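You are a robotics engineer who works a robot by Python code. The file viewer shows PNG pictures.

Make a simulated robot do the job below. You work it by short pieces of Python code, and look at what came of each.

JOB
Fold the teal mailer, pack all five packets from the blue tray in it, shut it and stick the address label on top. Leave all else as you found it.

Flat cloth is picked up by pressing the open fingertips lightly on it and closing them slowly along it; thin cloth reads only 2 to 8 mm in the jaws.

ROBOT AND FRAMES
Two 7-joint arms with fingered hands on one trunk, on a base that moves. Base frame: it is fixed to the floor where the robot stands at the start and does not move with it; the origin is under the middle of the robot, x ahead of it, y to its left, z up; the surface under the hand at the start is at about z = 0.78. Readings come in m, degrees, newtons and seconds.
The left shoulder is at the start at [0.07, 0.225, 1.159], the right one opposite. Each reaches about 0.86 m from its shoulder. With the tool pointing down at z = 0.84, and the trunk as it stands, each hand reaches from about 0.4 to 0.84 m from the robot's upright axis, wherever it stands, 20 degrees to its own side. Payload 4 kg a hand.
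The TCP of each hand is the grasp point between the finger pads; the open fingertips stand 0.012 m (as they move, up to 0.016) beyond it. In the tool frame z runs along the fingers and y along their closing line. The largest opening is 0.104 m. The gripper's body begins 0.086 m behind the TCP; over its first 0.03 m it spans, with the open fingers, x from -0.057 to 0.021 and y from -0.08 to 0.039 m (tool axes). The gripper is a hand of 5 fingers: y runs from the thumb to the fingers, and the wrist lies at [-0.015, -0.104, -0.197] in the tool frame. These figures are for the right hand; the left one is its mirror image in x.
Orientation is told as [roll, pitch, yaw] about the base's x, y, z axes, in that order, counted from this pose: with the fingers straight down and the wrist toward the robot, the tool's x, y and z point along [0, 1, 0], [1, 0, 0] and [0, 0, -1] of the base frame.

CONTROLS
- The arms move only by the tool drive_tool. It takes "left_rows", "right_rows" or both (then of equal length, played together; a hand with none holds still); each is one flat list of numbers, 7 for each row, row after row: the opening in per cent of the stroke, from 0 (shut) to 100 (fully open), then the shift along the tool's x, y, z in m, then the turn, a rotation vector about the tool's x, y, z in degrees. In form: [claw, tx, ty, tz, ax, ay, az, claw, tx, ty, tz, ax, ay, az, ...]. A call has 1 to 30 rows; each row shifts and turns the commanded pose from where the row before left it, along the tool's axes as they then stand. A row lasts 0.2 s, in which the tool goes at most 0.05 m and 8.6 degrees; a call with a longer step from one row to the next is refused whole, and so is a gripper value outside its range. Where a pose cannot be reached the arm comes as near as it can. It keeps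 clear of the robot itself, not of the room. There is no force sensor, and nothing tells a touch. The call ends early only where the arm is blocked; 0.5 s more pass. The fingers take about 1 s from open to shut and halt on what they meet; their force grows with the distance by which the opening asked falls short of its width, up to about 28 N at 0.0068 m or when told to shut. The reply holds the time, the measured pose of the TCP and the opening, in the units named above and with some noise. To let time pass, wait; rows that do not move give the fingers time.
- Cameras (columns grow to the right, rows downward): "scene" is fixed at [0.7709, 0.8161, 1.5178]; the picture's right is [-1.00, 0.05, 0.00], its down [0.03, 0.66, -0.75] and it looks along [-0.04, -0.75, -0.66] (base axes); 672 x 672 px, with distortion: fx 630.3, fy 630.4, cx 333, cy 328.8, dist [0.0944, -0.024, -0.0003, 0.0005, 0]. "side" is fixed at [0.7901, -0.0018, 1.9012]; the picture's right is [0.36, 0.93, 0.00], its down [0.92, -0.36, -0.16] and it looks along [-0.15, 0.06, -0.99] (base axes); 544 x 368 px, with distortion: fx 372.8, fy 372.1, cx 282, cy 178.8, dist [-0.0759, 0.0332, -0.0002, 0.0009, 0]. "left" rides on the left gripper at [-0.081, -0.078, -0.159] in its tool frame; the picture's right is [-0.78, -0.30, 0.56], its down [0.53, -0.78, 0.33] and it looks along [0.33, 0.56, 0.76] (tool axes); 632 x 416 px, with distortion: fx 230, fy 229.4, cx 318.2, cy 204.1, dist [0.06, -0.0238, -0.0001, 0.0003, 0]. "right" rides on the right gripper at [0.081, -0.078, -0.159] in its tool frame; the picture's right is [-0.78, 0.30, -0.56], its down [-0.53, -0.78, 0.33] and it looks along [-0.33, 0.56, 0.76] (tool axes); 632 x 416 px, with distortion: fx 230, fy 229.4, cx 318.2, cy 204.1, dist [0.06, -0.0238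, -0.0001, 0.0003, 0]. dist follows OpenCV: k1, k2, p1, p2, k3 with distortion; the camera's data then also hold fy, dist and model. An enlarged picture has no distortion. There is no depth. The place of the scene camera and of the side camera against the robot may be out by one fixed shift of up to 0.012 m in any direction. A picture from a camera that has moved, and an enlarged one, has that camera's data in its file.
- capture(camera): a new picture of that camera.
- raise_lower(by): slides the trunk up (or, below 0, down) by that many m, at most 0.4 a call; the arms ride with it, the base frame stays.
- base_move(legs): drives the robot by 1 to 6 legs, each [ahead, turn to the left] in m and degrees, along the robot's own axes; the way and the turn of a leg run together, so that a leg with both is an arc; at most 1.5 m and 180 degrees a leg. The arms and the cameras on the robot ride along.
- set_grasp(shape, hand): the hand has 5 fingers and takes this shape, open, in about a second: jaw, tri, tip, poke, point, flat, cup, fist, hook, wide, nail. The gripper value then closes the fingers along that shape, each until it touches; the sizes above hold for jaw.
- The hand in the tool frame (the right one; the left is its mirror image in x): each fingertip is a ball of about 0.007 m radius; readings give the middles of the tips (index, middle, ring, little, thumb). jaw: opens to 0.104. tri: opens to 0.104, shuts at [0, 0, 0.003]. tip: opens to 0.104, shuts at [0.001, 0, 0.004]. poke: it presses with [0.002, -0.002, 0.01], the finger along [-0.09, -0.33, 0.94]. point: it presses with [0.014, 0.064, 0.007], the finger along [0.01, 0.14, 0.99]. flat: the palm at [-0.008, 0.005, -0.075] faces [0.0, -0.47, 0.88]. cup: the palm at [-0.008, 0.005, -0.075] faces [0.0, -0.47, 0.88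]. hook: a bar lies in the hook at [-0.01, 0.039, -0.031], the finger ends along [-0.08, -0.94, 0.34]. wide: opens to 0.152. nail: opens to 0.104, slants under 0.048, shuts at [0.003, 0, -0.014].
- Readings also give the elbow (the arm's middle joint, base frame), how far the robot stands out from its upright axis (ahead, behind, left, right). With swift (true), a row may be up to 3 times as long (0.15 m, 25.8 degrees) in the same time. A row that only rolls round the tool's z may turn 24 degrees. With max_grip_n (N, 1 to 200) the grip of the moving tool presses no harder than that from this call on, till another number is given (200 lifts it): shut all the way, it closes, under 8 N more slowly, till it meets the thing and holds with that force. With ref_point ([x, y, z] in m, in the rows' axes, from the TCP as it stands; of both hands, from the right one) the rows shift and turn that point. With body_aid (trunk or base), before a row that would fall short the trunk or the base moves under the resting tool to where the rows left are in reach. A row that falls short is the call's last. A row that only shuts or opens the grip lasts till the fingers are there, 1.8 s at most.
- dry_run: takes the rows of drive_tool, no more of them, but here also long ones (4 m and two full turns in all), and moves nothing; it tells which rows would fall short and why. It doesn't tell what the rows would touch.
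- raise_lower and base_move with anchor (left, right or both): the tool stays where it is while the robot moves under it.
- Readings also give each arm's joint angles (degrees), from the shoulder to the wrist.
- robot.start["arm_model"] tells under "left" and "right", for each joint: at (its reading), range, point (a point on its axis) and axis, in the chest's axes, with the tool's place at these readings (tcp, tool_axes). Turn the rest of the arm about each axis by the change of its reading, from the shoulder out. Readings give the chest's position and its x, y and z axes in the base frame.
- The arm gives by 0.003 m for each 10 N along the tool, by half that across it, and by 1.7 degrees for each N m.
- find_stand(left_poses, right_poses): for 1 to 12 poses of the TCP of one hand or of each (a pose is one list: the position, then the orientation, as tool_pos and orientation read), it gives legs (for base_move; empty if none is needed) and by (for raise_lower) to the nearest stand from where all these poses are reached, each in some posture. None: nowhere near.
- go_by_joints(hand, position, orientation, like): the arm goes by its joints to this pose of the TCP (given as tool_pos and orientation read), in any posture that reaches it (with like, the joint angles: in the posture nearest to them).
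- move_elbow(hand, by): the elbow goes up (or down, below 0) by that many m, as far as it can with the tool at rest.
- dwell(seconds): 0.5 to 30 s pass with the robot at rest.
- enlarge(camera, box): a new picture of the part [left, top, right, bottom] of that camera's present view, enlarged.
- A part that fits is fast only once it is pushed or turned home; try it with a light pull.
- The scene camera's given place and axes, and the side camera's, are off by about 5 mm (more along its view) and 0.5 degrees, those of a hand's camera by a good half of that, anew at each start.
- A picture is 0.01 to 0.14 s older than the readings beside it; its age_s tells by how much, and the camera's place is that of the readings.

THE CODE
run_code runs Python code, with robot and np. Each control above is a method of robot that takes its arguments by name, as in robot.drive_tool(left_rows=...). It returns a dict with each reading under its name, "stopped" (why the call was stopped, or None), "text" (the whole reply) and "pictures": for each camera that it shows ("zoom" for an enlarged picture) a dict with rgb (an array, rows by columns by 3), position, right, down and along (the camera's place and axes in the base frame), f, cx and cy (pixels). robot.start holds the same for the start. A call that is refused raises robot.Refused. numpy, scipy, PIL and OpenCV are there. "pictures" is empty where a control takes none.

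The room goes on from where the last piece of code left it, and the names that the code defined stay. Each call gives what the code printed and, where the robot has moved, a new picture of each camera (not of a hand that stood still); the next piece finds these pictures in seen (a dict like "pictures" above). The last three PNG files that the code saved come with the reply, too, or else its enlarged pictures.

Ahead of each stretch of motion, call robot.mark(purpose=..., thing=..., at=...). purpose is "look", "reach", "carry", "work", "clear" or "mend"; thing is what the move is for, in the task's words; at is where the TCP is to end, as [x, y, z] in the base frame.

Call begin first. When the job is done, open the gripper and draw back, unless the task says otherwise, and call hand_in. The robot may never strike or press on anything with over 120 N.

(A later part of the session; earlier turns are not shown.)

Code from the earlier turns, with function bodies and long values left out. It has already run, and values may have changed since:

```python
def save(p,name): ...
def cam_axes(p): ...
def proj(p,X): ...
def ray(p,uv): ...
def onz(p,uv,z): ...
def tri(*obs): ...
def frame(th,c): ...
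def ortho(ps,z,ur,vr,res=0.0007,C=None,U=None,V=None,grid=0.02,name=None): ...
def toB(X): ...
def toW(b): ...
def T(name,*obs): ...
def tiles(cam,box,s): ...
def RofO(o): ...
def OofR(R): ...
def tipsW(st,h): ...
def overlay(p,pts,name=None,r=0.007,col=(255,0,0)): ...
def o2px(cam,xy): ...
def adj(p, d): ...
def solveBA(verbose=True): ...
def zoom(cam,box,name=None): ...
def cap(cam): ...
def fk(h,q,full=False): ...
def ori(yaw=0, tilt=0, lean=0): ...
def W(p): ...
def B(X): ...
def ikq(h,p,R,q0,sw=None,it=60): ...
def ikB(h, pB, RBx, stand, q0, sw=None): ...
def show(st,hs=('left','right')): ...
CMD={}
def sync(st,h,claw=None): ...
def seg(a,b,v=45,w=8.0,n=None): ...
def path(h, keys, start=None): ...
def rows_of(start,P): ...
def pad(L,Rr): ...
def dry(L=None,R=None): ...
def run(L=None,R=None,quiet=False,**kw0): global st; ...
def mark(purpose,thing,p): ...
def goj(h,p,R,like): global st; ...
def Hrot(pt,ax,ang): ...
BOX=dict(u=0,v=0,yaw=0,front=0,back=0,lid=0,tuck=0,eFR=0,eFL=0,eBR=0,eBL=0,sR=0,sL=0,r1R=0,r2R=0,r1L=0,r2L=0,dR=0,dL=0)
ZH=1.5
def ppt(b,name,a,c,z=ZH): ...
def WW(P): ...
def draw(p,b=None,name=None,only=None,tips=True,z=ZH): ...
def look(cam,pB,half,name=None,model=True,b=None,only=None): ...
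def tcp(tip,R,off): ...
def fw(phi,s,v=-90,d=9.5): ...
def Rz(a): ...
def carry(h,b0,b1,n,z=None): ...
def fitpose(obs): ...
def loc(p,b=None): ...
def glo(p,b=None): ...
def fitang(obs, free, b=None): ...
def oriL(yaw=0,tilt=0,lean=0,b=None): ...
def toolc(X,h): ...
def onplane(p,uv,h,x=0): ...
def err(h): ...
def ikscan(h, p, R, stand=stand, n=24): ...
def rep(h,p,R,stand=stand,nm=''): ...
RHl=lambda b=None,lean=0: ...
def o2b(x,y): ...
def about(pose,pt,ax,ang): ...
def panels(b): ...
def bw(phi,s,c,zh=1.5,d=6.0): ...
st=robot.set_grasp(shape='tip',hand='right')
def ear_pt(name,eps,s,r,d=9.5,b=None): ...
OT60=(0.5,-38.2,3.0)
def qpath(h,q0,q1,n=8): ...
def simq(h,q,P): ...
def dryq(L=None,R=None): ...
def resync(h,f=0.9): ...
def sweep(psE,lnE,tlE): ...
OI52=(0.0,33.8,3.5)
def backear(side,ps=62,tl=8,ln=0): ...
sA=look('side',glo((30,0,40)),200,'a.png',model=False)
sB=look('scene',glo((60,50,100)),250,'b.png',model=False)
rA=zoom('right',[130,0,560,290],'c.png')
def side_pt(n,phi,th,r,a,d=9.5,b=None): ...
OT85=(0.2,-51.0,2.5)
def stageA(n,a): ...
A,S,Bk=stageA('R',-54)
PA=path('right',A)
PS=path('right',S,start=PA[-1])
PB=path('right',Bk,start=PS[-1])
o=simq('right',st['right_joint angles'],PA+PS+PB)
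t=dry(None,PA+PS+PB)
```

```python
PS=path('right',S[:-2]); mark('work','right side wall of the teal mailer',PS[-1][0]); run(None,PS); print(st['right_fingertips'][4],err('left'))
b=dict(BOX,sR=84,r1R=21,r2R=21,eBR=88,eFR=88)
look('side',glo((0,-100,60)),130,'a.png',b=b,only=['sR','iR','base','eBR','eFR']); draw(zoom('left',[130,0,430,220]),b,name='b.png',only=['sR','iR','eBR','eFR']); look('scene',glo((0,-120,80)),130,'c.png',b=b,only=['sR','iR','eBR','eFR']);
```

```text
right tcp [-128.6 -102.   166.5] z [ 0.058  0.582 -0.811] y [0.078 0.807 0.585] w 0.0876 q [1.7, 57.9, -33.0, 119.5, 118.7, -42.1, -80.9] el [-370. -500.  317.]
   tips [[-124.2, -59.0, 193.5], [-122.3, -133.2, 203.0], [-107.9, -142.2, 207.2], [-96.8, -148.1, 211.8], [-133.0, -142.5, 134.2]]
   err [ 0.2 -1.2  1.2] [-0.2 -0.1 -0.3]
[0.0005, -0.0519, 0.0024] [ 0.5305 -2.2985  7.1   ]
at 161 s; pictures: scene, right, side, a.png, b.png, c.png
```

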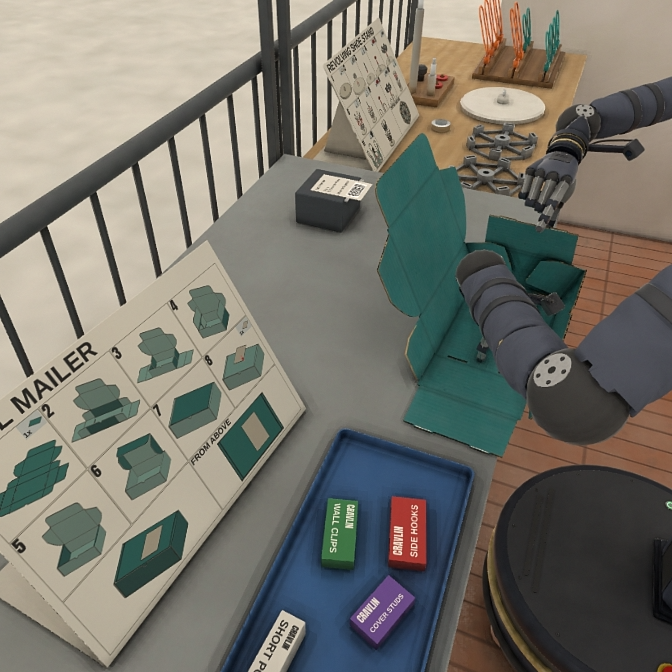

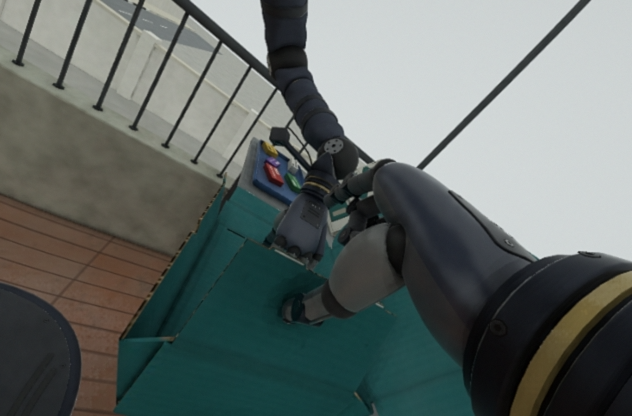

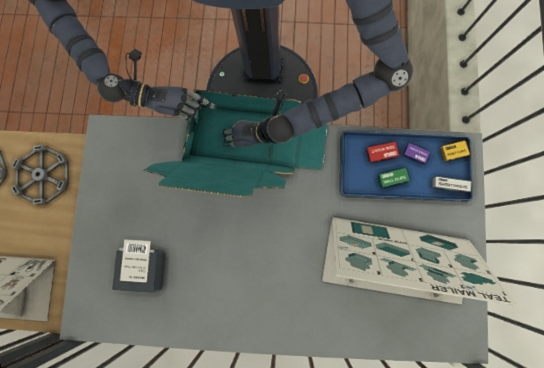

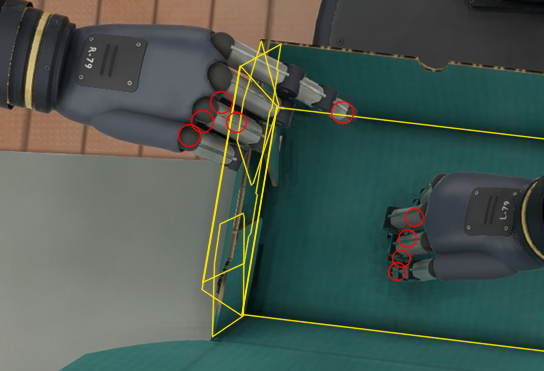

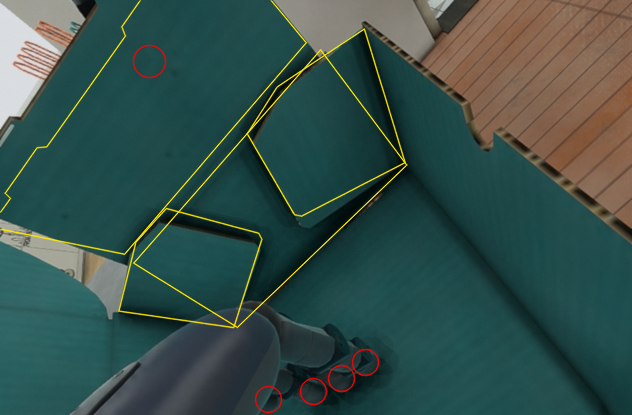

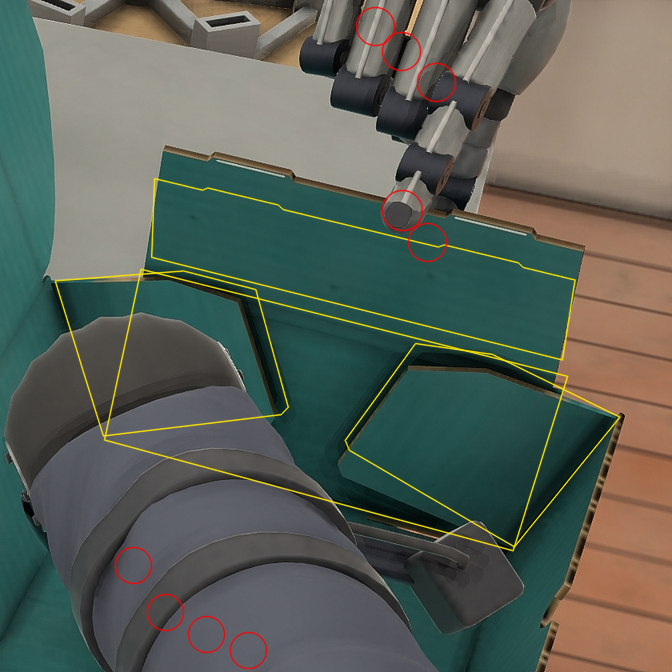

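```python
PS=path('right',S[-2:]); mark('work','right side wall of the teal mailer',PS[-1][0]); run(None,PS); print(st['right_fingertips'][4],err('left'))
b=dict(BOX,sR=90,r1R=32,r2R=32,eBR=100,eFR=100)
look('side',glo((0,-100,60)),130,'a.png',b=b,only=['sR','iR','base','eBR','eFR']); sc=look('scene',glo((0,-120,80)),130,'b.png',b=b,only=['sR','iR','eBR','eFR'])
Rk=oriL(88,40)
PB=path('right',[(tcp(side_pt('R',phi,th,r,-22),oriL(88,tl),OT85),oriL(88,tl),85,40) for phi,th,r,tl in [(88,40,50,36),(78,22,52,38),(62,18,54,40),(47,14,57,40),(33,12,62,40),(24,10,70,38)]]+[(tcp(glo((-22,-305,80)),oriL(88,32),OT85),oriL(88,32),85,25)])
mark('clear','right side wall of the teal mailer',PB[-1][0]); run(None,PB)
sc2=look('scene',glo((0,-160,60)),150,'c.png',model=False)
```

```text
right tcp [-127.4  -70.3  147.3] z [ 0.053  0.524 -0.85 ] y [0.083 0.846 0.527] w 0.089 q [9.5, 54.4, -42.9, 119.7, 106.0, -38.3, -69.8] el [-346. -486.  301.]
   tips [[-122.7, -25.5, 171.2], [-120.8, -98.9, 185.9], [-106.4, -107.6, 190.6], [-95.3, -113.2, 195.5], [-132.1, -112.9, 117.9]]
   err [-0.4 -0.2  1.6] [-0.2 -0.1 -0.4]
[0.0005, -0.0519, 0.0024] [ 0.4882 -2.2079  7.    ]
right tcp [-141.6 -290.7  110.8] z [ 0.057  0.525 -0.849] y [0.08  0.845 0.528] w 0.0889 q [-17.5, 68.7, -14.6, 97.2, 141.3, -63.8, -111.9] el [-407. -529.  376.]
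   tips [[-137.1, -245.9, 134.8], [-135.2, -319.3, 149.4], [-120.8, -328.0, 154.1], [-109.7, -333.6, 159.1], [-146.1, -333.2, 81.3]]
   err [-2.1  0.8  1.7] [-0.1 -0.3 -0.4]
at 166 s; pictures: scene, right, side, a.png, b.png, c.png
```

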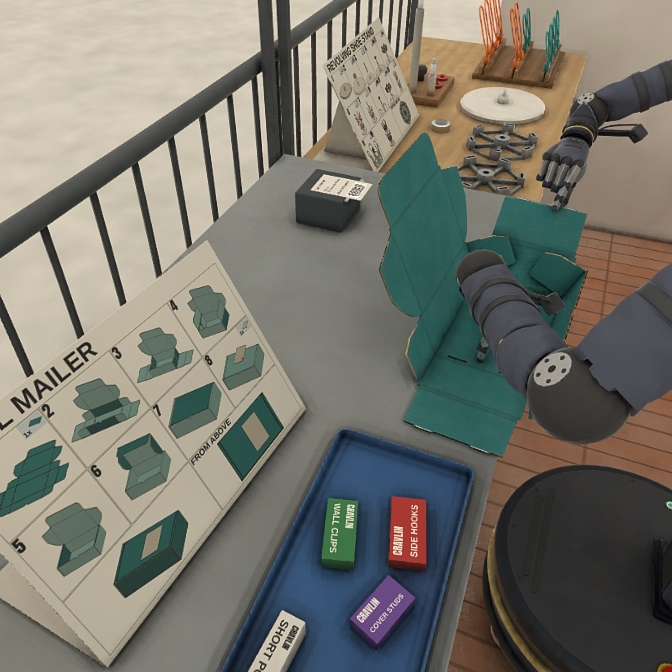

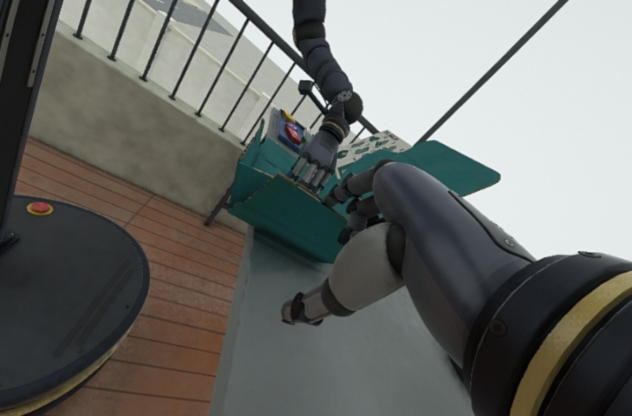

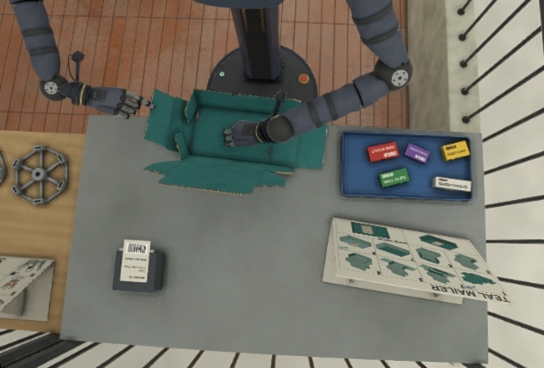

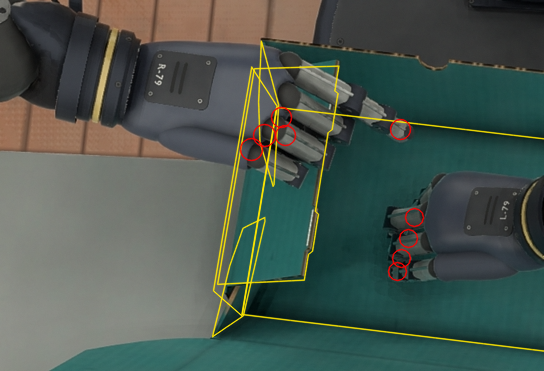

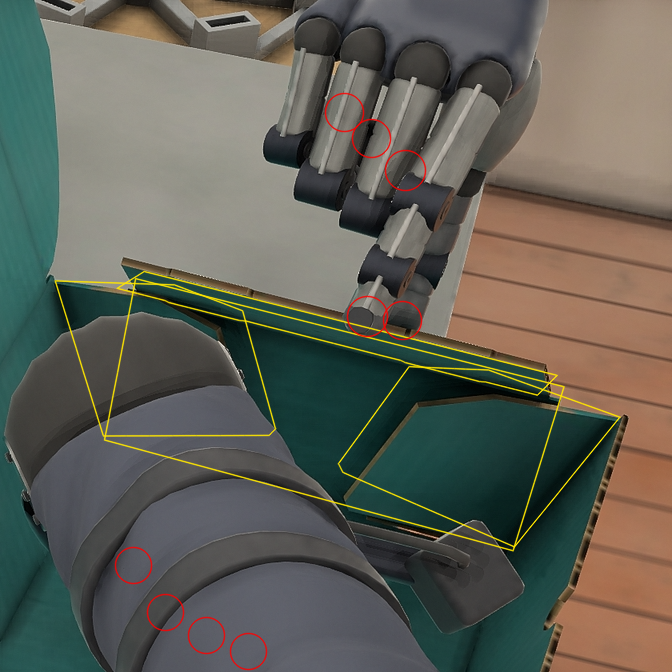

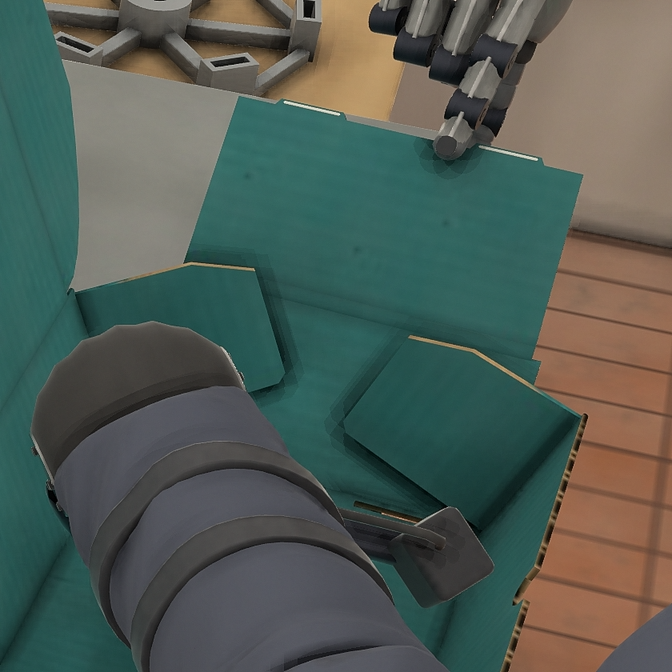

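```python
sA=look('side',glo((20,-130,60)),130,'a.png',model=False); l1=zoom('left',[130,0,430,220],'b.png')
BOX.update(sR=45,r1R=7,r2R=7)
BOX.update(fitang([(sc2,(239,97),'iR',76,-289),(sc2,(583,175),'iR',-76,-289),(sc2,(540,361),'sR',-82.5,-206),(sc2,(254,269),'eBR',141.5,-202.5),(sc2,(410,337),'eFR',-141.5,-202.5),(sc2,(584,416),'front',-159.5,-125.5),(sc2,(72,291),'back',160,-124)],['sR','r1R','eBR','eFR','front','back']))
print([np.round(loc(t),1) for t in B(tipsW(st,'right'))],loc(ppt(BOX,'iR',0,-289)))
```

```text
{'sR': np.float64(53.7), 'r1R': np.float64(-11.6), 'eBR': np.float64(65.7), 'eFR': np.float64(80.4), 'front': np.float64(70.8), 'back': np.float64(65.0)} res mm [ 0.1  0.  -0.  -0.1 -0.3 -0.1  0.1 -0.  -0.2 -0.2  0.6 -0.7 -0.  -0. ]
[array([ -20.4, -217.5,  134.8]), array([ -14.4, -290.7,  149.4]), array([   0.4, -298.6,  154.1]), array([  11.8, -303.5,  159.1]), array([ -24.6, -305.2,   81.3])] [  -0.     -229.0645  126.774 ]
at 168 s; pictures: a.png, b.png
```

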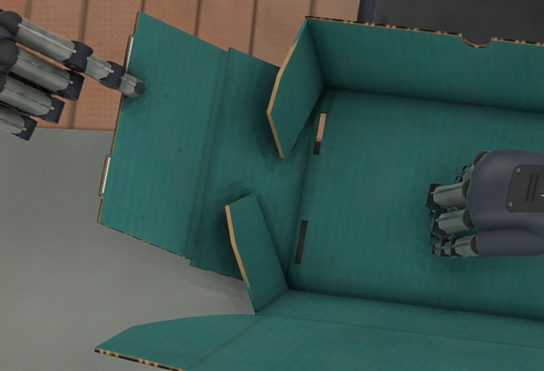

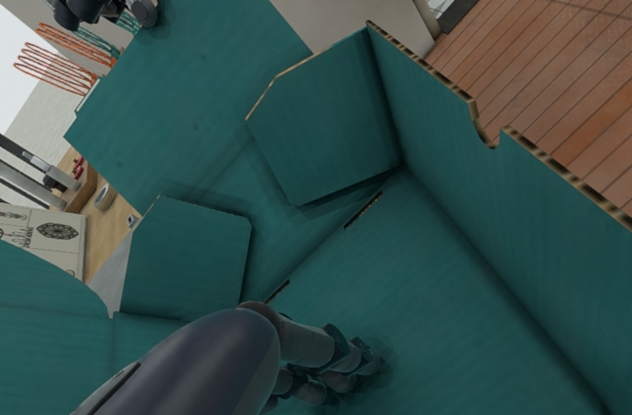

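```python
BOX.update(sR=56,r1R=0,r2R=3)
resync('right',0.7)
e0=ear_pt('eFL',-11,50,58,d=17); ec=Rz(BOX['yaw'])[:,1]
p0,R1,_=CMD['left']
L=path('left',[(p0+[0,0,30],R1,100,15),(glo((-5,170,75)),oriL(-80,5),100,40)])
p1,R2_,_=CMD['right']
R=path('right',[(p1+[0,10,45],R2_,100,22),(glo((0,-200,200)),oriL(90,14),100,35)])
t=dry(L,R)
if 'every row' in t:
    mark('reach','left front ear and floor of the teal mailer',e0); run(L,R)
    st=robot.set_grasp(shape='jaw',hand='right'); st=robot.set_grasp(shape='tip',hand='left'); show(st)
    sc2=look('scene',glo((0,-160,60)),150,'a.png',only=['sR','iR','eBR','eFR'])
```

```text
dry 6 rows: every row is in reach
left fingertips at the last pose, as now bent (base frame): [[0.476, 0.062, 0.857], [0.492, 0.056, 0.856], [0.508, 0.05, 0.86], [0.524, 0.05, 0.879], [0.517, 0.169, 0.849]]
right fingertips at the last pose, as now bent (base frame): [[0.353, -0.169, 0.99], [0.33, -0.231, 1.026], [0.341, -0.243, 1.033], [0.35, -0.251, 1.039], [0.305, -0.257, 0.966]]
left tcp [-99.4 138.9  73.2] z [ 0.009 -0.083 -0.996] y [ 0.113 -0.99   0.084] w 0.1018 q [34.7, 58.5, -69.9, 114.3, 81.8, -41.2, -44.1] el [-281.  497.  346.]
   tips [[-98.3, 80.7, 75.0], [-81.5, 81.3, 74.7], [-64.8, 82.7, 78.0], [-50.4, 88.9, 96.6], [-105.8, 198.4, 66.8]]
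right tcp [-116.  -230.2  200.1] z [ 0.019  0.245 -0.969] y [0.063 0.967 0.245] w 0.0919 q [1.7, 76.3, -19.8, 121.5, 115.9, -55.0, -69.4] el [-371. -543.  415.]
   tips [[-112.1, -174.4, 212.1], [-107.7, -245.6, 245.3], [-92.9, -252.1, 252.0], [-81.6, -255.6, 258.0], [-120.1, -286.9, 184.4]]
   err [ 0.4 -1.2 -1.8] [ 0.2  0.  -0.3]
   err [-0.3 -0.6  0.1] [ 0.2 -0.2 -0.5]
left tcp [-99.5 139.1  73.2] z [ 0.008 -0.087 -0.996] y [ 0.113 -0.99   0.087] w 0.0937 q [34.7, 58.5, -69.9, 114.3, 81.8, -41.2, -44.1] el [-281.  497.  346.]
   tips [[-94.9, 82.6, 75.9], [-91.1, 146.7, 115.7], [-75.1, 152.6, 124.9], [-64.2, 156.5, 126.1], [-105.9, 198.4, 65.4]]
right tcp [-115.9 -230.1  200.1] z [ 0.019  0.243 -0.97 ] y [0.061 0.968 0.244] w 0.0953 q [1.7, 76.3, -19.8, 121.5, 115.9, -55.0, -69.5] el [-371. -543.  415.]
   tips [[-118.5, -172.1, 212.5], [-101.3, -172.1, 210.3], [-84.2, -174.7, 214.5], [-69.8, -181.8, 232.3], [-120.0, -286.8, 184.5]]
at 175 s; pictures: scene, right, left, side, a.png
```

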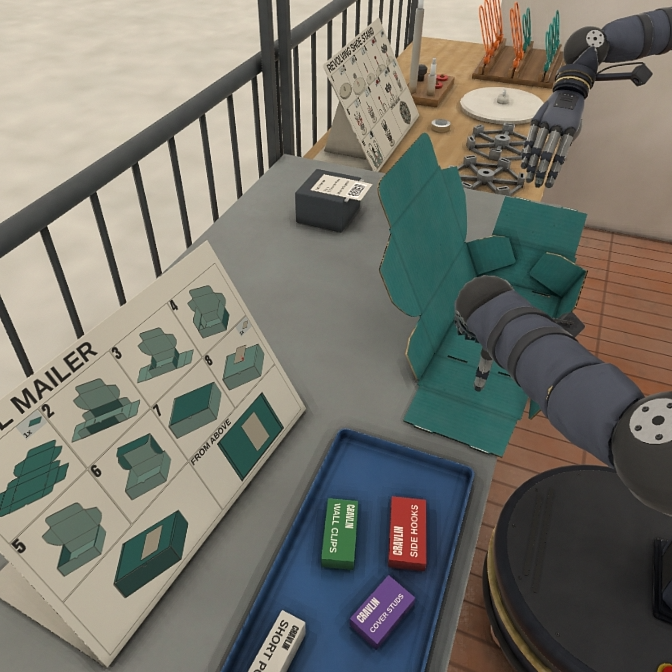

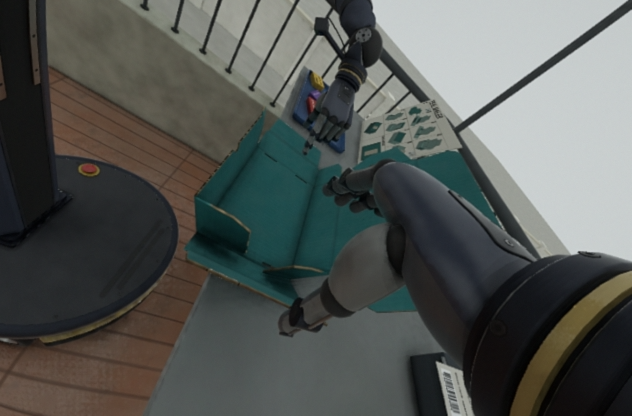

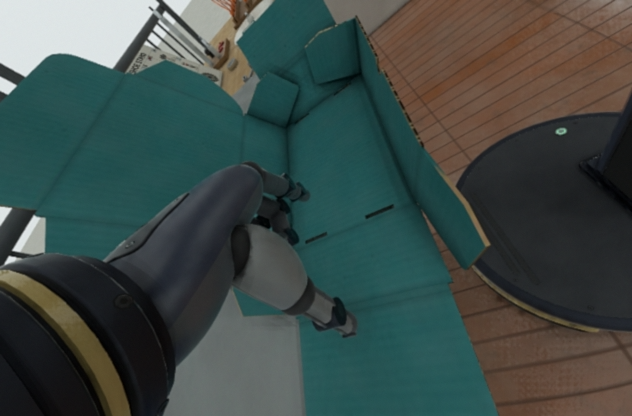

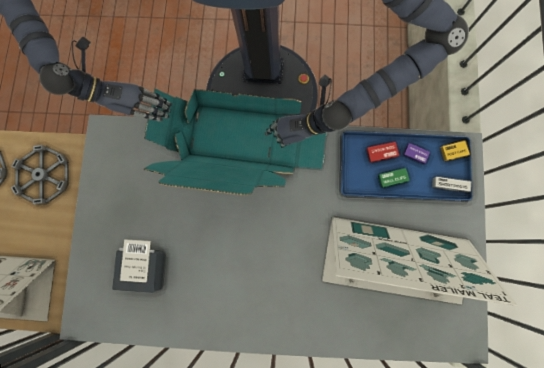

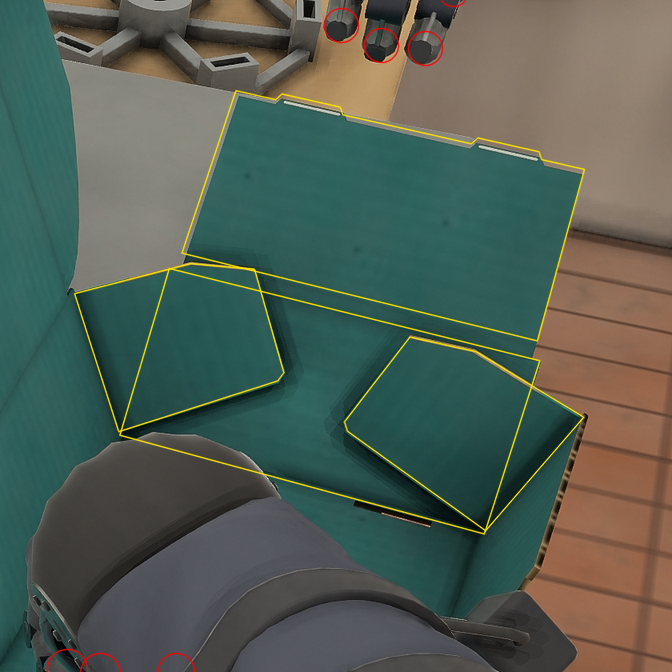

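```python
CMD['right']=(CMD['right'][0],CMD['right'][1],100)
RHr=oriL(90,0.7); ph=glo((2,-50,0))
R=path('right',[(glo((2,-75,175)),RHr,100,35),(ph+[0,0,120],RHr,100,32),(ph+[0,0,35],RHr,100,32),(ph+[0,0,19],RHr,100,9)])
Rk=oriL(-50,12)
L=path('left',[(tcp(glo((-70,275,60)),oriL(-62,12),OT60),oriL(-62,12),60,30),(tcp(e0+50*ec+[0,0,6],Rk,OT60),Rk,60,28),(tcp(e0,Rk,OT60),Rk,60,18)])
ES=[(-10,50),(10,50),(30,49),(50,48),(70,47),(90,45),(108,41),(124,36),(138,32),(150,30),(156,30)]
def sweepL(psE,lnE,tlE,start):
    K=[]
    for i,(e,s) in enumerate(ES):
        f=min(1,max(0,(i-1)/6)); Rk=oriL(-(50+(psE-50)*f),12+(tlE-12)*f,-lnE*f); K.append((tcp(ear_pt('eFL',e,s,58),Rk,OT60),Rk,60,30))
    return path('left',K,start=start)
t=dry(L+sweepL(35,20,20,L[-1]),R)
if 'every row' in t:
    run(L,R); print(st['left_fingertips'])
    look('side',glo((-30,120,40)),140,'a.png',only=['front','eFL','base']); draw(zoom('left',[150,60,560,400]),name='b.png',only=['front','eFL','base'])
    t=dry(sweepL(35,20,20,None))
```

```text
dry 20 rows: every row is in reach
left fingertips at the last pose, as now bent (base frame): [[0.456, -0.016, 0.851], [0.438, 0.058, 0.872], [0.451, 0.071, 0.873], [0.462, 0.08, 0.874], [0.395, 0.077, 0.814]]
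right fingertips at the last pose, as now bent (base frame): [[0.426, -0.028, 0.799], [0.441, -0.036, 0.797], [0.456, -0.044, 0.801], [0.468, -0.054, 0.82], [0.374, -0.136, 0.798]]
left tcp [-197.6  125.    48.7] z [ 0.123 -0.17  -0.978] y [ 0.586 -0.783  0.21 ] w 0.064 q [-17.6, 57.1, -41.5, 130.5, 17.5, -27.1, 8.8] el [-437.  493.  313.]
   tips [[-174.6, 94.0, 52.3], [-199.1, 141.9, 93.7], [-188.9, 155.1, 102.0], [-181.1, 163.1, 106.8], [-219.3, 154.8, 37.4]]
right tcp [-105.1  -80.3   20.3] z [ 0.002  0.012 -1.   ] y [0.061 0.998 0.012] w 0.0954 q [18.3, 39.5, -53.2, 107.7, 62.4, -56.8, -42.9] el [-299. -418.  248.]
   tips [[-107.7, -21.1, 19.0], [-90.6, -21.6, 16.5], [-73.3, -23.2, 21.0], [-58.6, -25.9, 39.7], [-109.2, -139.2, 18.3]]
   err [-1.  -1.3 -1.8] [-0.2  0.1 -0. ]
   err [ 0.1 -0.4  1.3] [-0.  -0.1 -0.3]
[[-0.0001, 0.0385, 0.0046], [0.0088, -0.0047, -0.0471], [0.0249, -0.0073, -0.0562], [0.0359, -0.008, -0.0613], [0.0005, -0.0384, 0.0033]]
dry 11 rows: every row is in reach
left fingertips at the last pose, as now bent (base frame): [[0.446, -0.001, 0.844], [0.438, 0.058, 0.873], [0.452, 0.072, 0.874], [0.461, 0.08, 0.875], [0.406, 0.06, 0.82]]
at 180 s; pictures: scene, right, left, side, a.png, b.png
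```

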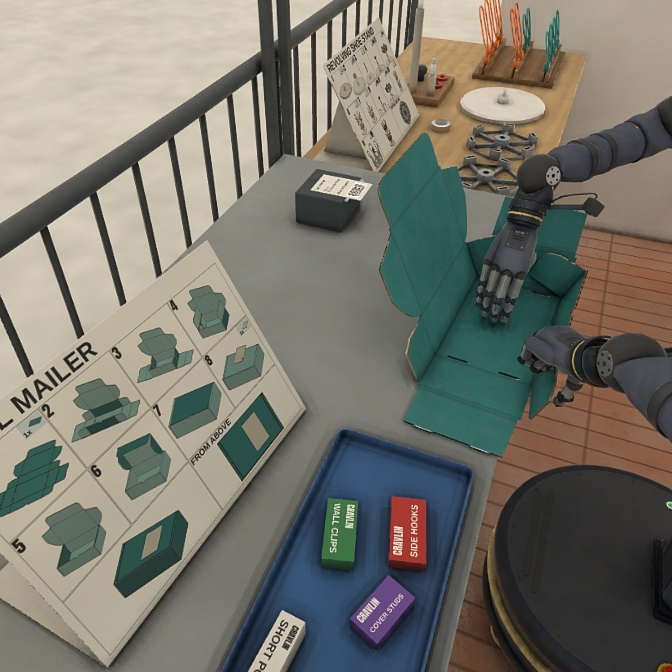

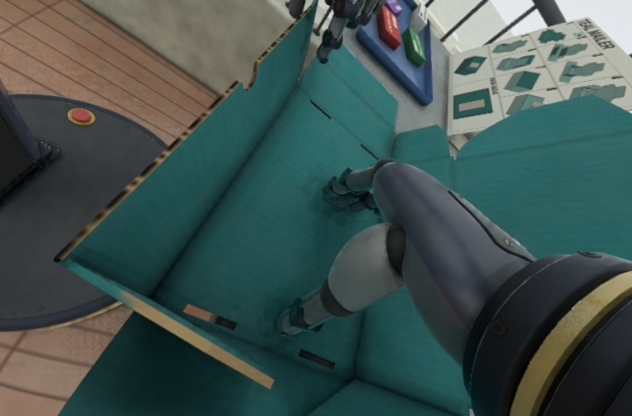

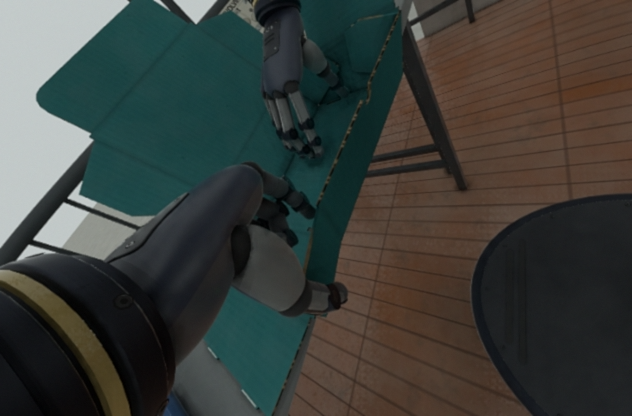

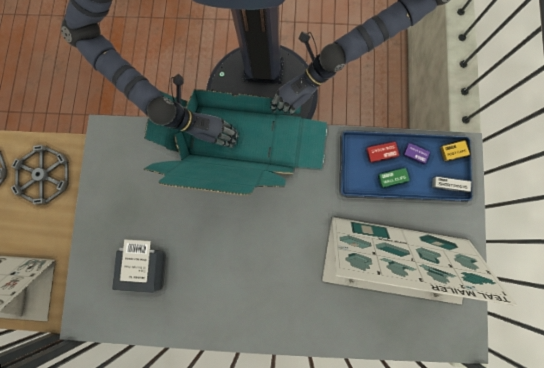

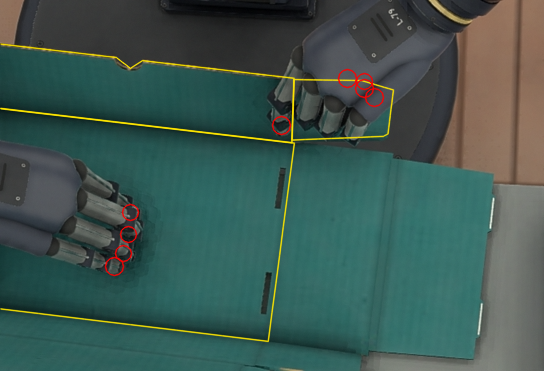

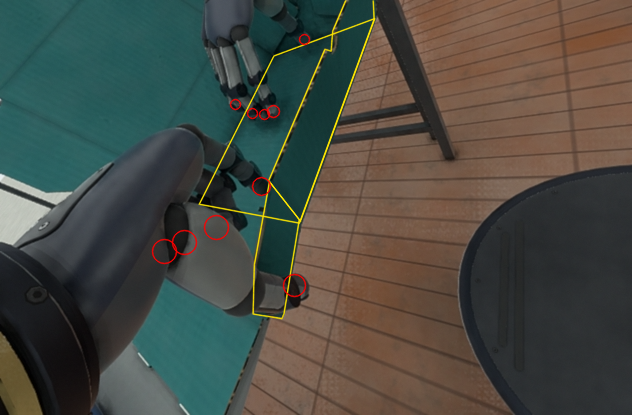

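```python
R=path('right',[(ph+[0,0,13],RHr,100,9),(ph+[0,0,3],RHr,100,5)])
L=[CMD['left']]*2+sweepL(35,20,20,None)
mark('work','left front ear of the teal mailer',L[-1][0]); run(L,R)
Rk=L[-1][1]
Lb=path('left',[(tcp(ear_pt('eFL',e,s,58),Rk,OT60),Rk,60,30) for e,s in [(134,34),(112,40),(90,45),(72,47)]]+[(tcp(glo((-45,178,66)),oriL(-42,18,-12),OT60),oriL(-42,18,-12),60,25)])
Rk=oriL(-62,8,0)
A=[(tcp(glo((75,228,66)),Rk,OI52),Rk,52,42),(tcp(glo((122,222,50)),Rk,OI52),Rk,52,24),(tcp(ear_pt('eBL',-2,48,58,d=15),Rk,OI52),Rk,52,20)]
PA=Lb+path('left',A,start=Lb[-1])
SB=[]
for e,s,d,tl,ln in [(10,48,9,8,0),(30,47,9,8,0),(50,46,10,9,1),(70,44,11,12,3),(90,41,11,16,6),(108,38,10,19,8),(124,35,9.5,21,10),(138,33,9,22,10),(149,32,9,22,10),(157,32,9,22,10)]:
    Rk=oriL(-62,tl,ln); SB.append((tcp(ear_pt('eBL',e,s,58,d=d),Rk,OI52),Rk,52,30))
PS=path('left',SB,start=PA[-1])
for P in (PS[4],PS[6],PS[-1]): print(np.round([loc(P[0]+P[1]@np.array(x)) for x in [OI52,(0,47,-18),(0,53,-43),(0,-35,3),(9,6,-33),(40,20,-45),(-81,-78,-159)]]).tolist())
t=dry(PA+PS)
if 'every row' in t:
    mark('reach','left back ear of the teal mailer',PA[-1][0]); run(PA); print(np.round([loc(x) for x in B(tipsW(st,'left'))]))
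    sA=look('side',glo((20,100,40)),160,'a.png',b=dict(BOX,eFL=84),only=['front','eFL','base','back','eBL'])
```

```text
left tcp [-130.7   33.    54.4] z [ 0.071 -0.463 -0.884] y [ 0.809 -0.492  0.322] w 0.0633 q [-10.6, 36.7, -40.3, 119.6, 24.2, -27.2, 17.6] el [-431.  414.  228.]
   tips [[-99.3, 11.8, 62.8], [-132.7, 63.5, 91.5], [-126.0, 80.9, 93.3], [-120.5, 91.7, 93.8], [-162.9, 49.6, 39.4]]
right tcp [-103.4  -80.8   12.3] z [ 0.01   0.026 -1.   ] y [0.054 0.998 0.026] w 0.092 q [17.7, 39.2, -53.4, 106.0, 63.4, -55.0, -45.5] el [-300. -420.  249.]
   tips [[-106.4, -21.5, 11.8], [-89.8, -21.2, 10.7], [-72.1, -23.4, 14.0], [-57.5, -26.3, 32.8], [-106.9, -139.0, 9.7]]
   err [-0.3  0.9 -1.1] [ 0.1 -0.1 -0.1]
   err [ 1.8 -0.8  9.3] [ 0.8 -0.5  0.1]
[[46.0, 136.0, 63.0], [47.0, 129.0, 87.0], [44.0, 129.0, 113.0], [17.0, 196.0, 45.0], [34.0, 172.0, 91.0], [65.0, 177.0, 110.0], [-108.0, 227.0, 179.0]]
[[48.0, 101.0, 56.0], [46.0, 95.0, 80.0], [41.0, 96.0, 105.0], [21.0, 160.0, 32.0], [34.0, 138.0, 81.0], [62.0, 143.0, 102.0], [-116.0, 198.0, 152.0]]
[[67.0, 76.0, 44.0], [65.0, 70.0, 68.0], [59.0, 71.0, 93.0], [41.0, 134.0, 19.0], [53.0, 113.0, 68.0], [81.0, 118.0, 90.0], [-97.0, 175.0, 137.0]]
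dry 26 rows: every row is in reach
left fingertips at the last pose, as now bent (base frame): [[0.519, -0.006, 0.824], [0.521, 0.052, 0.857], [0.537, 0.058, 0.867], [0.547, 0.061, 0.874], [0.523, 0.066, 0.797]]
left tcp [  9.8 176.9  35.6] z [ 0.062 -0.125 -0.99 ] y [ 0.415 -0.899  0.139] w 0.0537 q [36.8, 53.0, -68.7, 94.2, 90.2, -32.0, -46.4] el [-258.  480.  332.]
   tips [[23.9, 146.4, 35.8], [12.9, 190.7, 81.6], [25.9, 200.9, 90.3], [35.3, 206.8, 95.3], [-4.9, 208.0, 27.9]]
   err [ 1.1 -0.1 -1. ] [ 0.1 -0.2  0.1]
[[118. 183.  36.]
 [105. 227.  82.]
 [117. 238.  90.]
 [126. 244.  95.]
 [ 86. 243.  28.]]
at 187 s; pictures: scene, right, left, side, a.png
```

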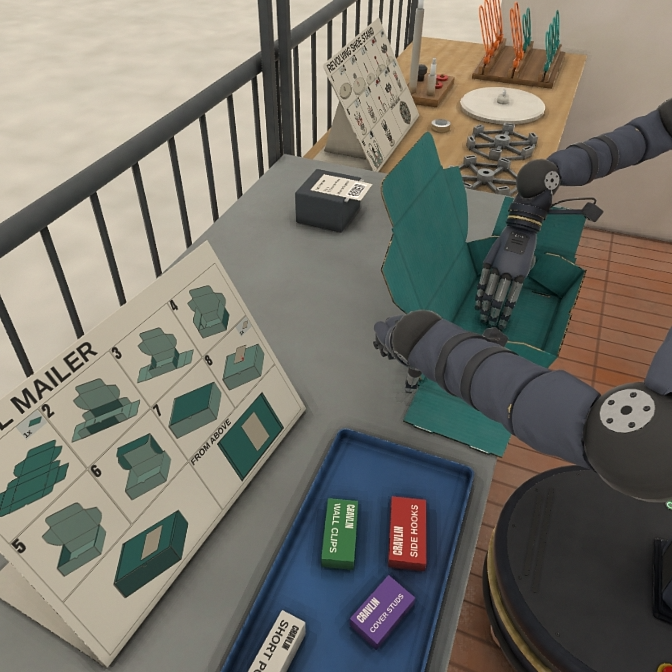

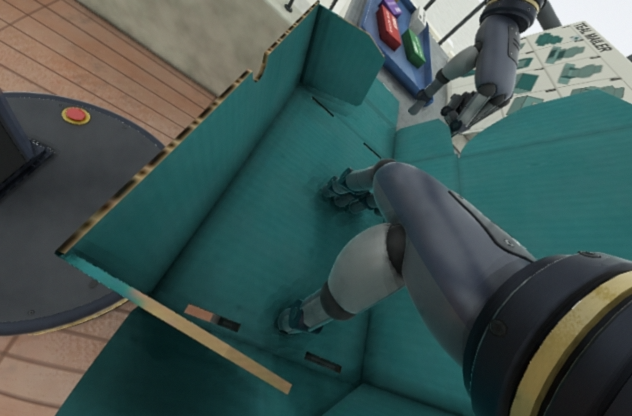

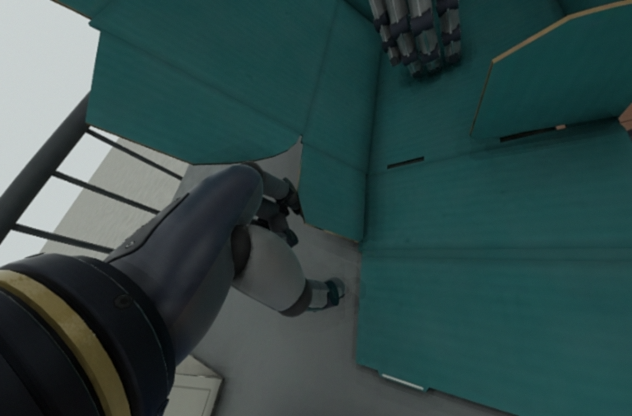

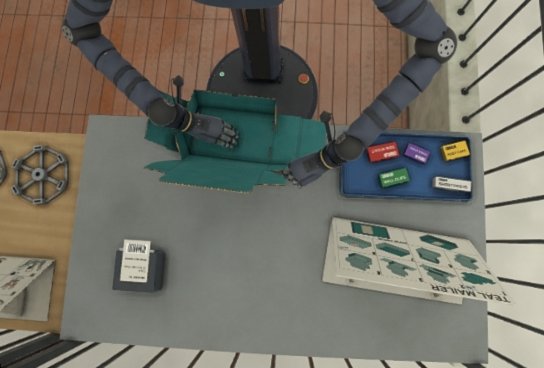

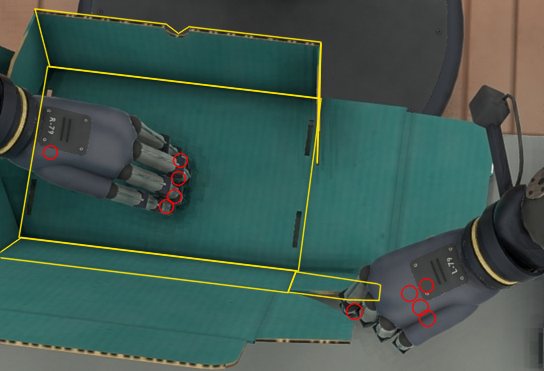

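```python
BOX['eFL']=84
PS=path('left',SB); mark('work','left back ear of the teal mailer',PS[-1][0]); run(PS)
draw(zoom('right',[250,30,560,250]),dict(BOX,eBL=156),name='a.png',only=['back','eBL','eFL','base'])
PB=path('left',[(tcp(ear_pt('eBL',e,s,58,d=12),oriL(-62,tl,ln),OI52),oriL(-62,tl,ln),52,30) for e,s,tl,ln in [(136,34,22,10),(114,38,20,6),(92,41,18,0),(74,44,16,-6)]]+[(tcp(glo((52,182,72)),oriL(-55,14,-14),OI52),oriL(-55,14,-14),70,25)])
mark('clear','left back ear of the teal mailer',PB[-1][0]); run(PB)
sA=look('side',glo((20,30,40)),170,'b.png',model=False); rA=zoom('right',[250,0,560,220],'c.png')
```

```text
left tcp [-44.8  71.6  34. ] z [ 0.305 -0.271 -0.913] y [ 0.33  -0.869  0.368] w 0.0544 q [21.7, 48.1, -66.4, 106.1, 51.2, -13.7, -24.0] el [-299.  456.  285.]
   tips [[-32.5, 41.4, 42.2], [-52.9, 92.0, 76.8], [-42.1, 103.4, 87.0], [-34.1, 110.0, 93.3], [-55.8, 101.2, 18.5]]
   err [ 0.6 -0.6 -0.3] [ 0.1 -0.1  0.1]
left tcp [-61.4 176.8  64.6] z [-0.072 -0.327 -0.942] y [ 0.559 -0.796  0.233] w 0.0728 q [37.2, 64.4, -76.9, 104.7, 113.7, -22.7, -51.3] el [-296.  517.  376.]
   tips [[-38.8, 140.7, 70.9], [-53.3, 200.5, 105.8], [-40.8, 213.7, 109.9], [-31.8, 221.5, 111.9], [-86.1, 210.8, 51.1]]
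   err [-0.4 -0.  -2.8] [ 0.1 -0.  -0.1]
at 192 s; pictures: scene, left, side, a.png, b.png, c.png
```

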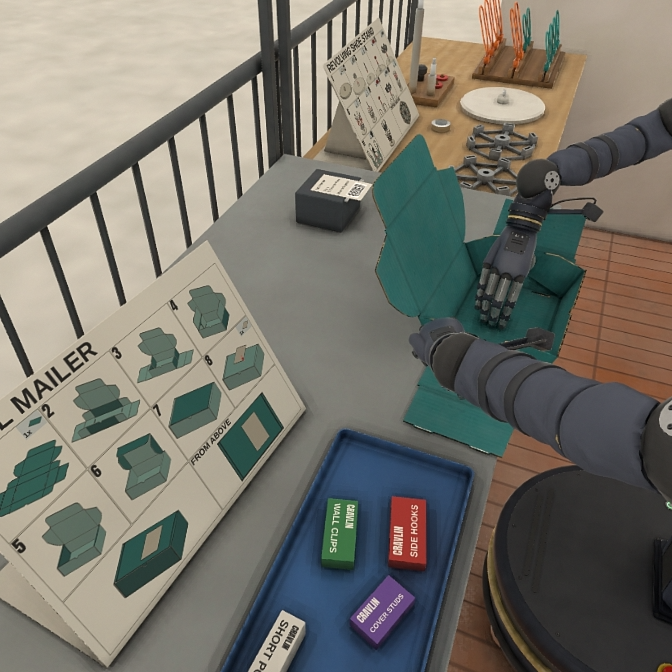

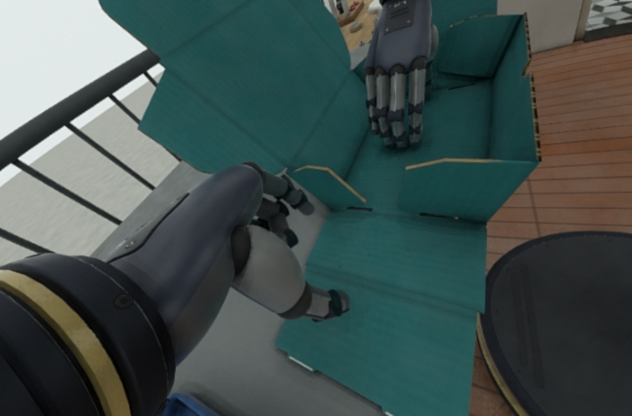

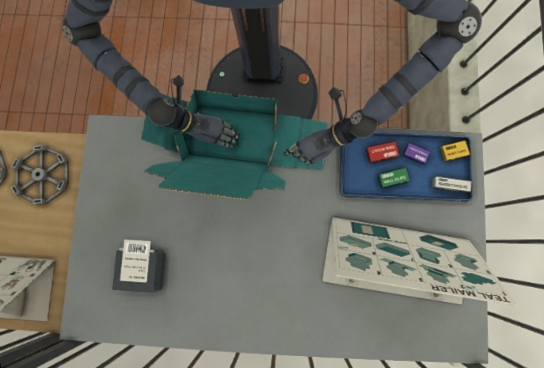

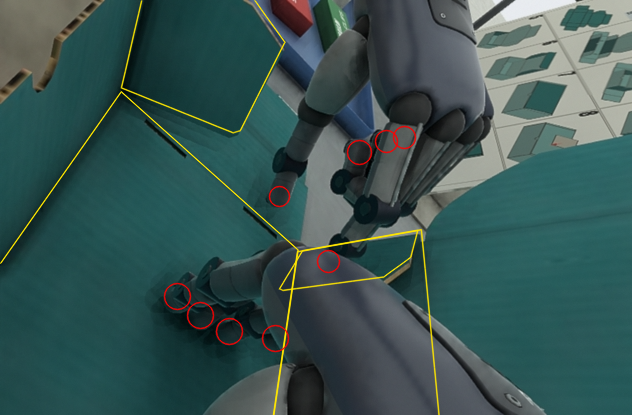

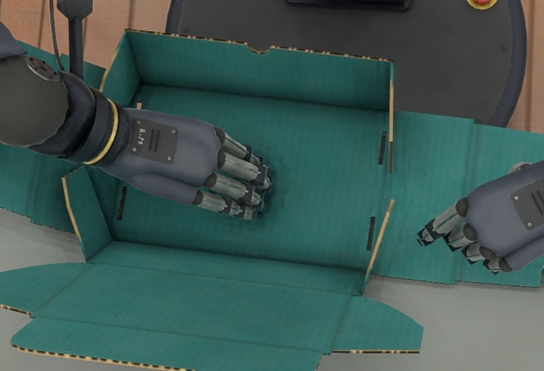

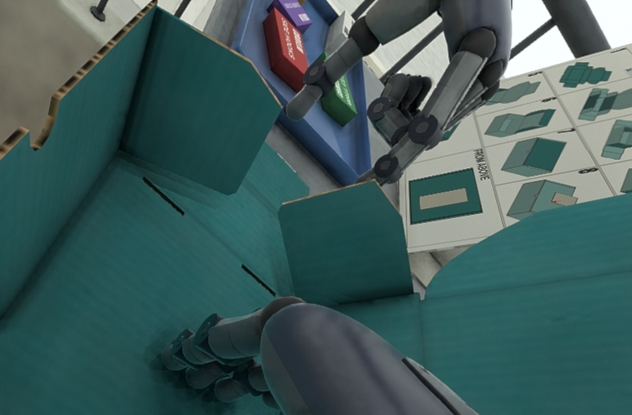

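```python
BOX['eBL']=80
z1=look('side',glo((0,0,40)),200,'a.png')
z2=look('scene',glo((0,0,40)),260,'b.png')
pr=cap('right'); draw(pr,None,'c.png')
print(ZH)
```

```text
1.5
at 195 s; pictures: a.png, b.png, c.png
```

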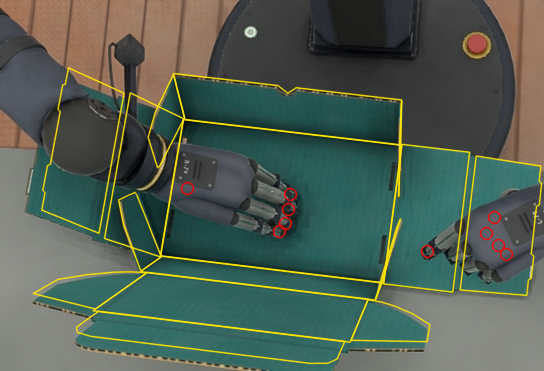

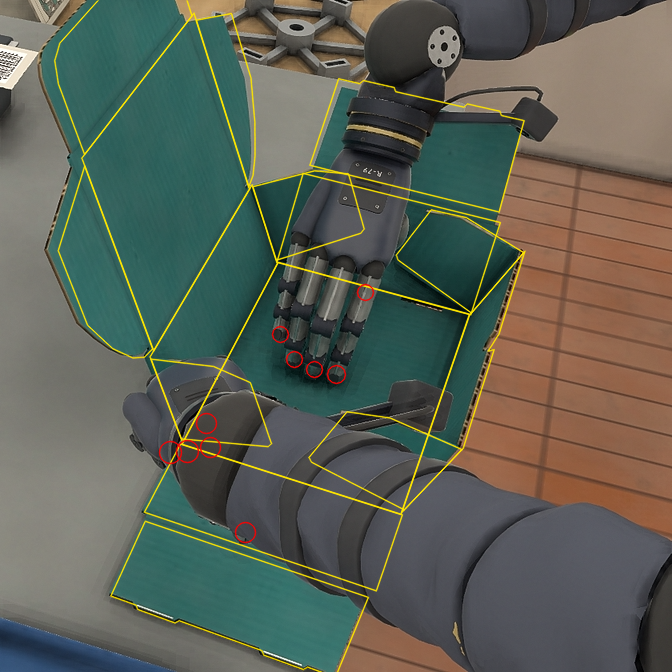

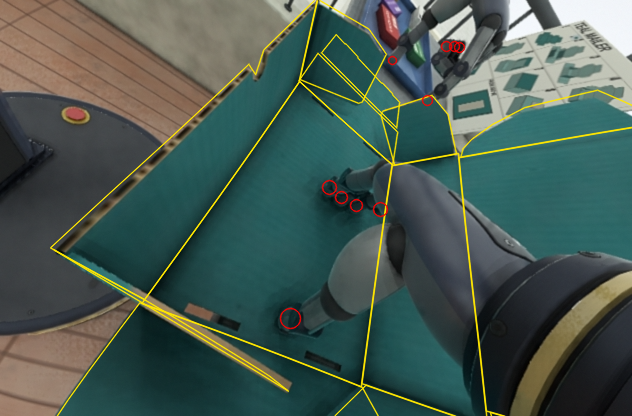

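```python
zs=look('side',glo((0,-160,60)),130,'a.png',model=False)
zc=look('scene',glo((0,-170,70)),130,'b.png',model=False)
zl=look('side',glo((0,130,60)),110,'c.png',model=False)
for h in('left','right'): print(h,np.round(np.array(st[h+'_fingertips'])*1000,1).tolist())
```

```text
left [[-1.3, 42.8, 4.2], [8.8, -4.7, -47.1], [24.9, -7.3, -56.2], [35.9, -8.0, -61.3], [0.2, -44.0, 3.4]]
right [[6.2, 59.0, 2.0], [-11.0, 59.2, 3.6], [-28.2, 59.0, 0.1], [-43.1, 57.4, -18.6], [0.4, -58.5, 1.0]]
at 197 s; pictures: a.png, b.png, c.png
```

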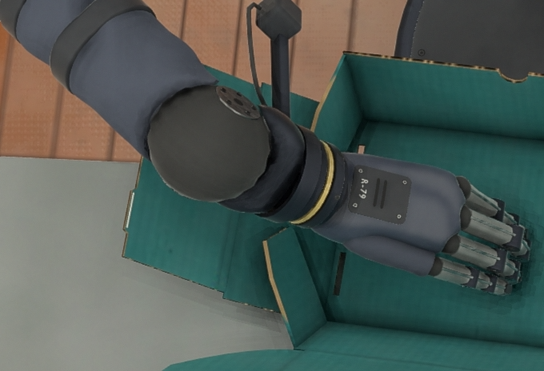

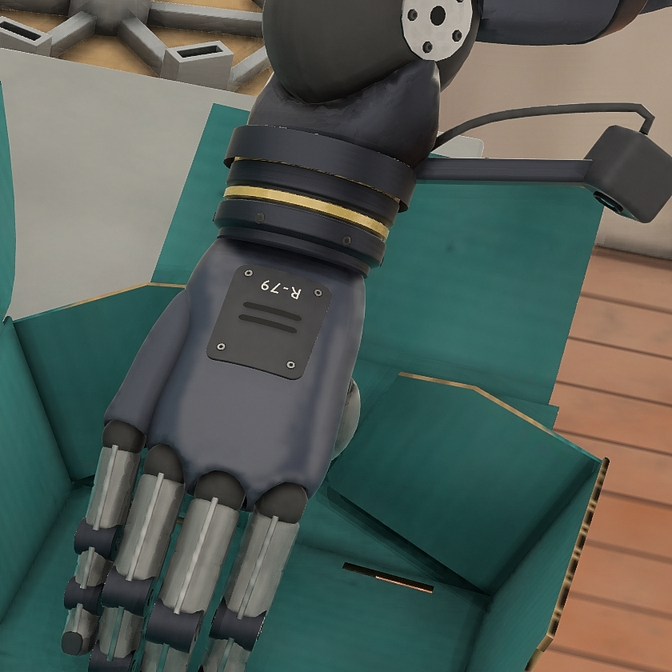

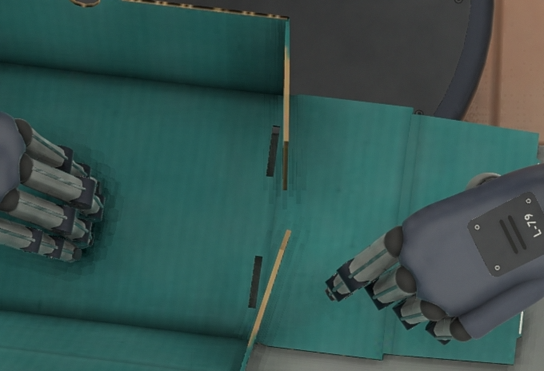

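```python
r=fitang([(zs,(122,256),'iR',76,-289),(zs,(222,298),'sR',82.5,-206),(zc,(213,103),'iR',76,-289),(zc,(559,407),'sR',-82.5,-206)],['sR','r2R']); BOX.update(r)
r=fitang([(zs,(265,243),'eBR',154,-177),(zs,(288,228),'eBR',141.5,-202.5),(zc,(150,285),'eBR',154,-177),(zl,(288,230),'eBL',141.5,202.5),(zc,(3,320),'eBR',158,-125.5)],['back','eBR','eBL']); BOX.update(r)
r=fitang([(zc,(401,375),'eFR',-141.5,-202.5),(zc,(476,388),'eFR',-154,-177),(zl,(285,190),'eFL',-141.5,202.5),(zl,(286,141),'eFL',-154,177),(zs,(346,52),'front',-159.5,-125.5)],['front','eFR','eFL']); BOX.update(r)
draw(zs,None,'a.png');draw(zc,None,'b.png');draw(zl,None,'c.png')
```

```text
{'sR': np.float64(39.2), 'r2R': np.float64(14.0)} res mm [ 0.2  0.6  1.6 -0.4 -0.4  0.6 -0.8  0.9]
{'back': np.float64(68.4), 'eBR': np.float64(73.6), 'eBL': np.float64(77.9)} res mm [10.9 15.9 -7.1  0.1  6.8  5.3 -1.3  3.9 10.3 -0.3]
{'front': np.float64(86.7), 'eFR': np.float64(51.2), 'eFL': np.float64(82.4)} res mm [ 1.7 -5.4 -6.4 -6.4  0.3 -8.6 -0.6 -7.7 -6.2 15.5]
at 197 s; pictures: a.png, b.png, c.png
```

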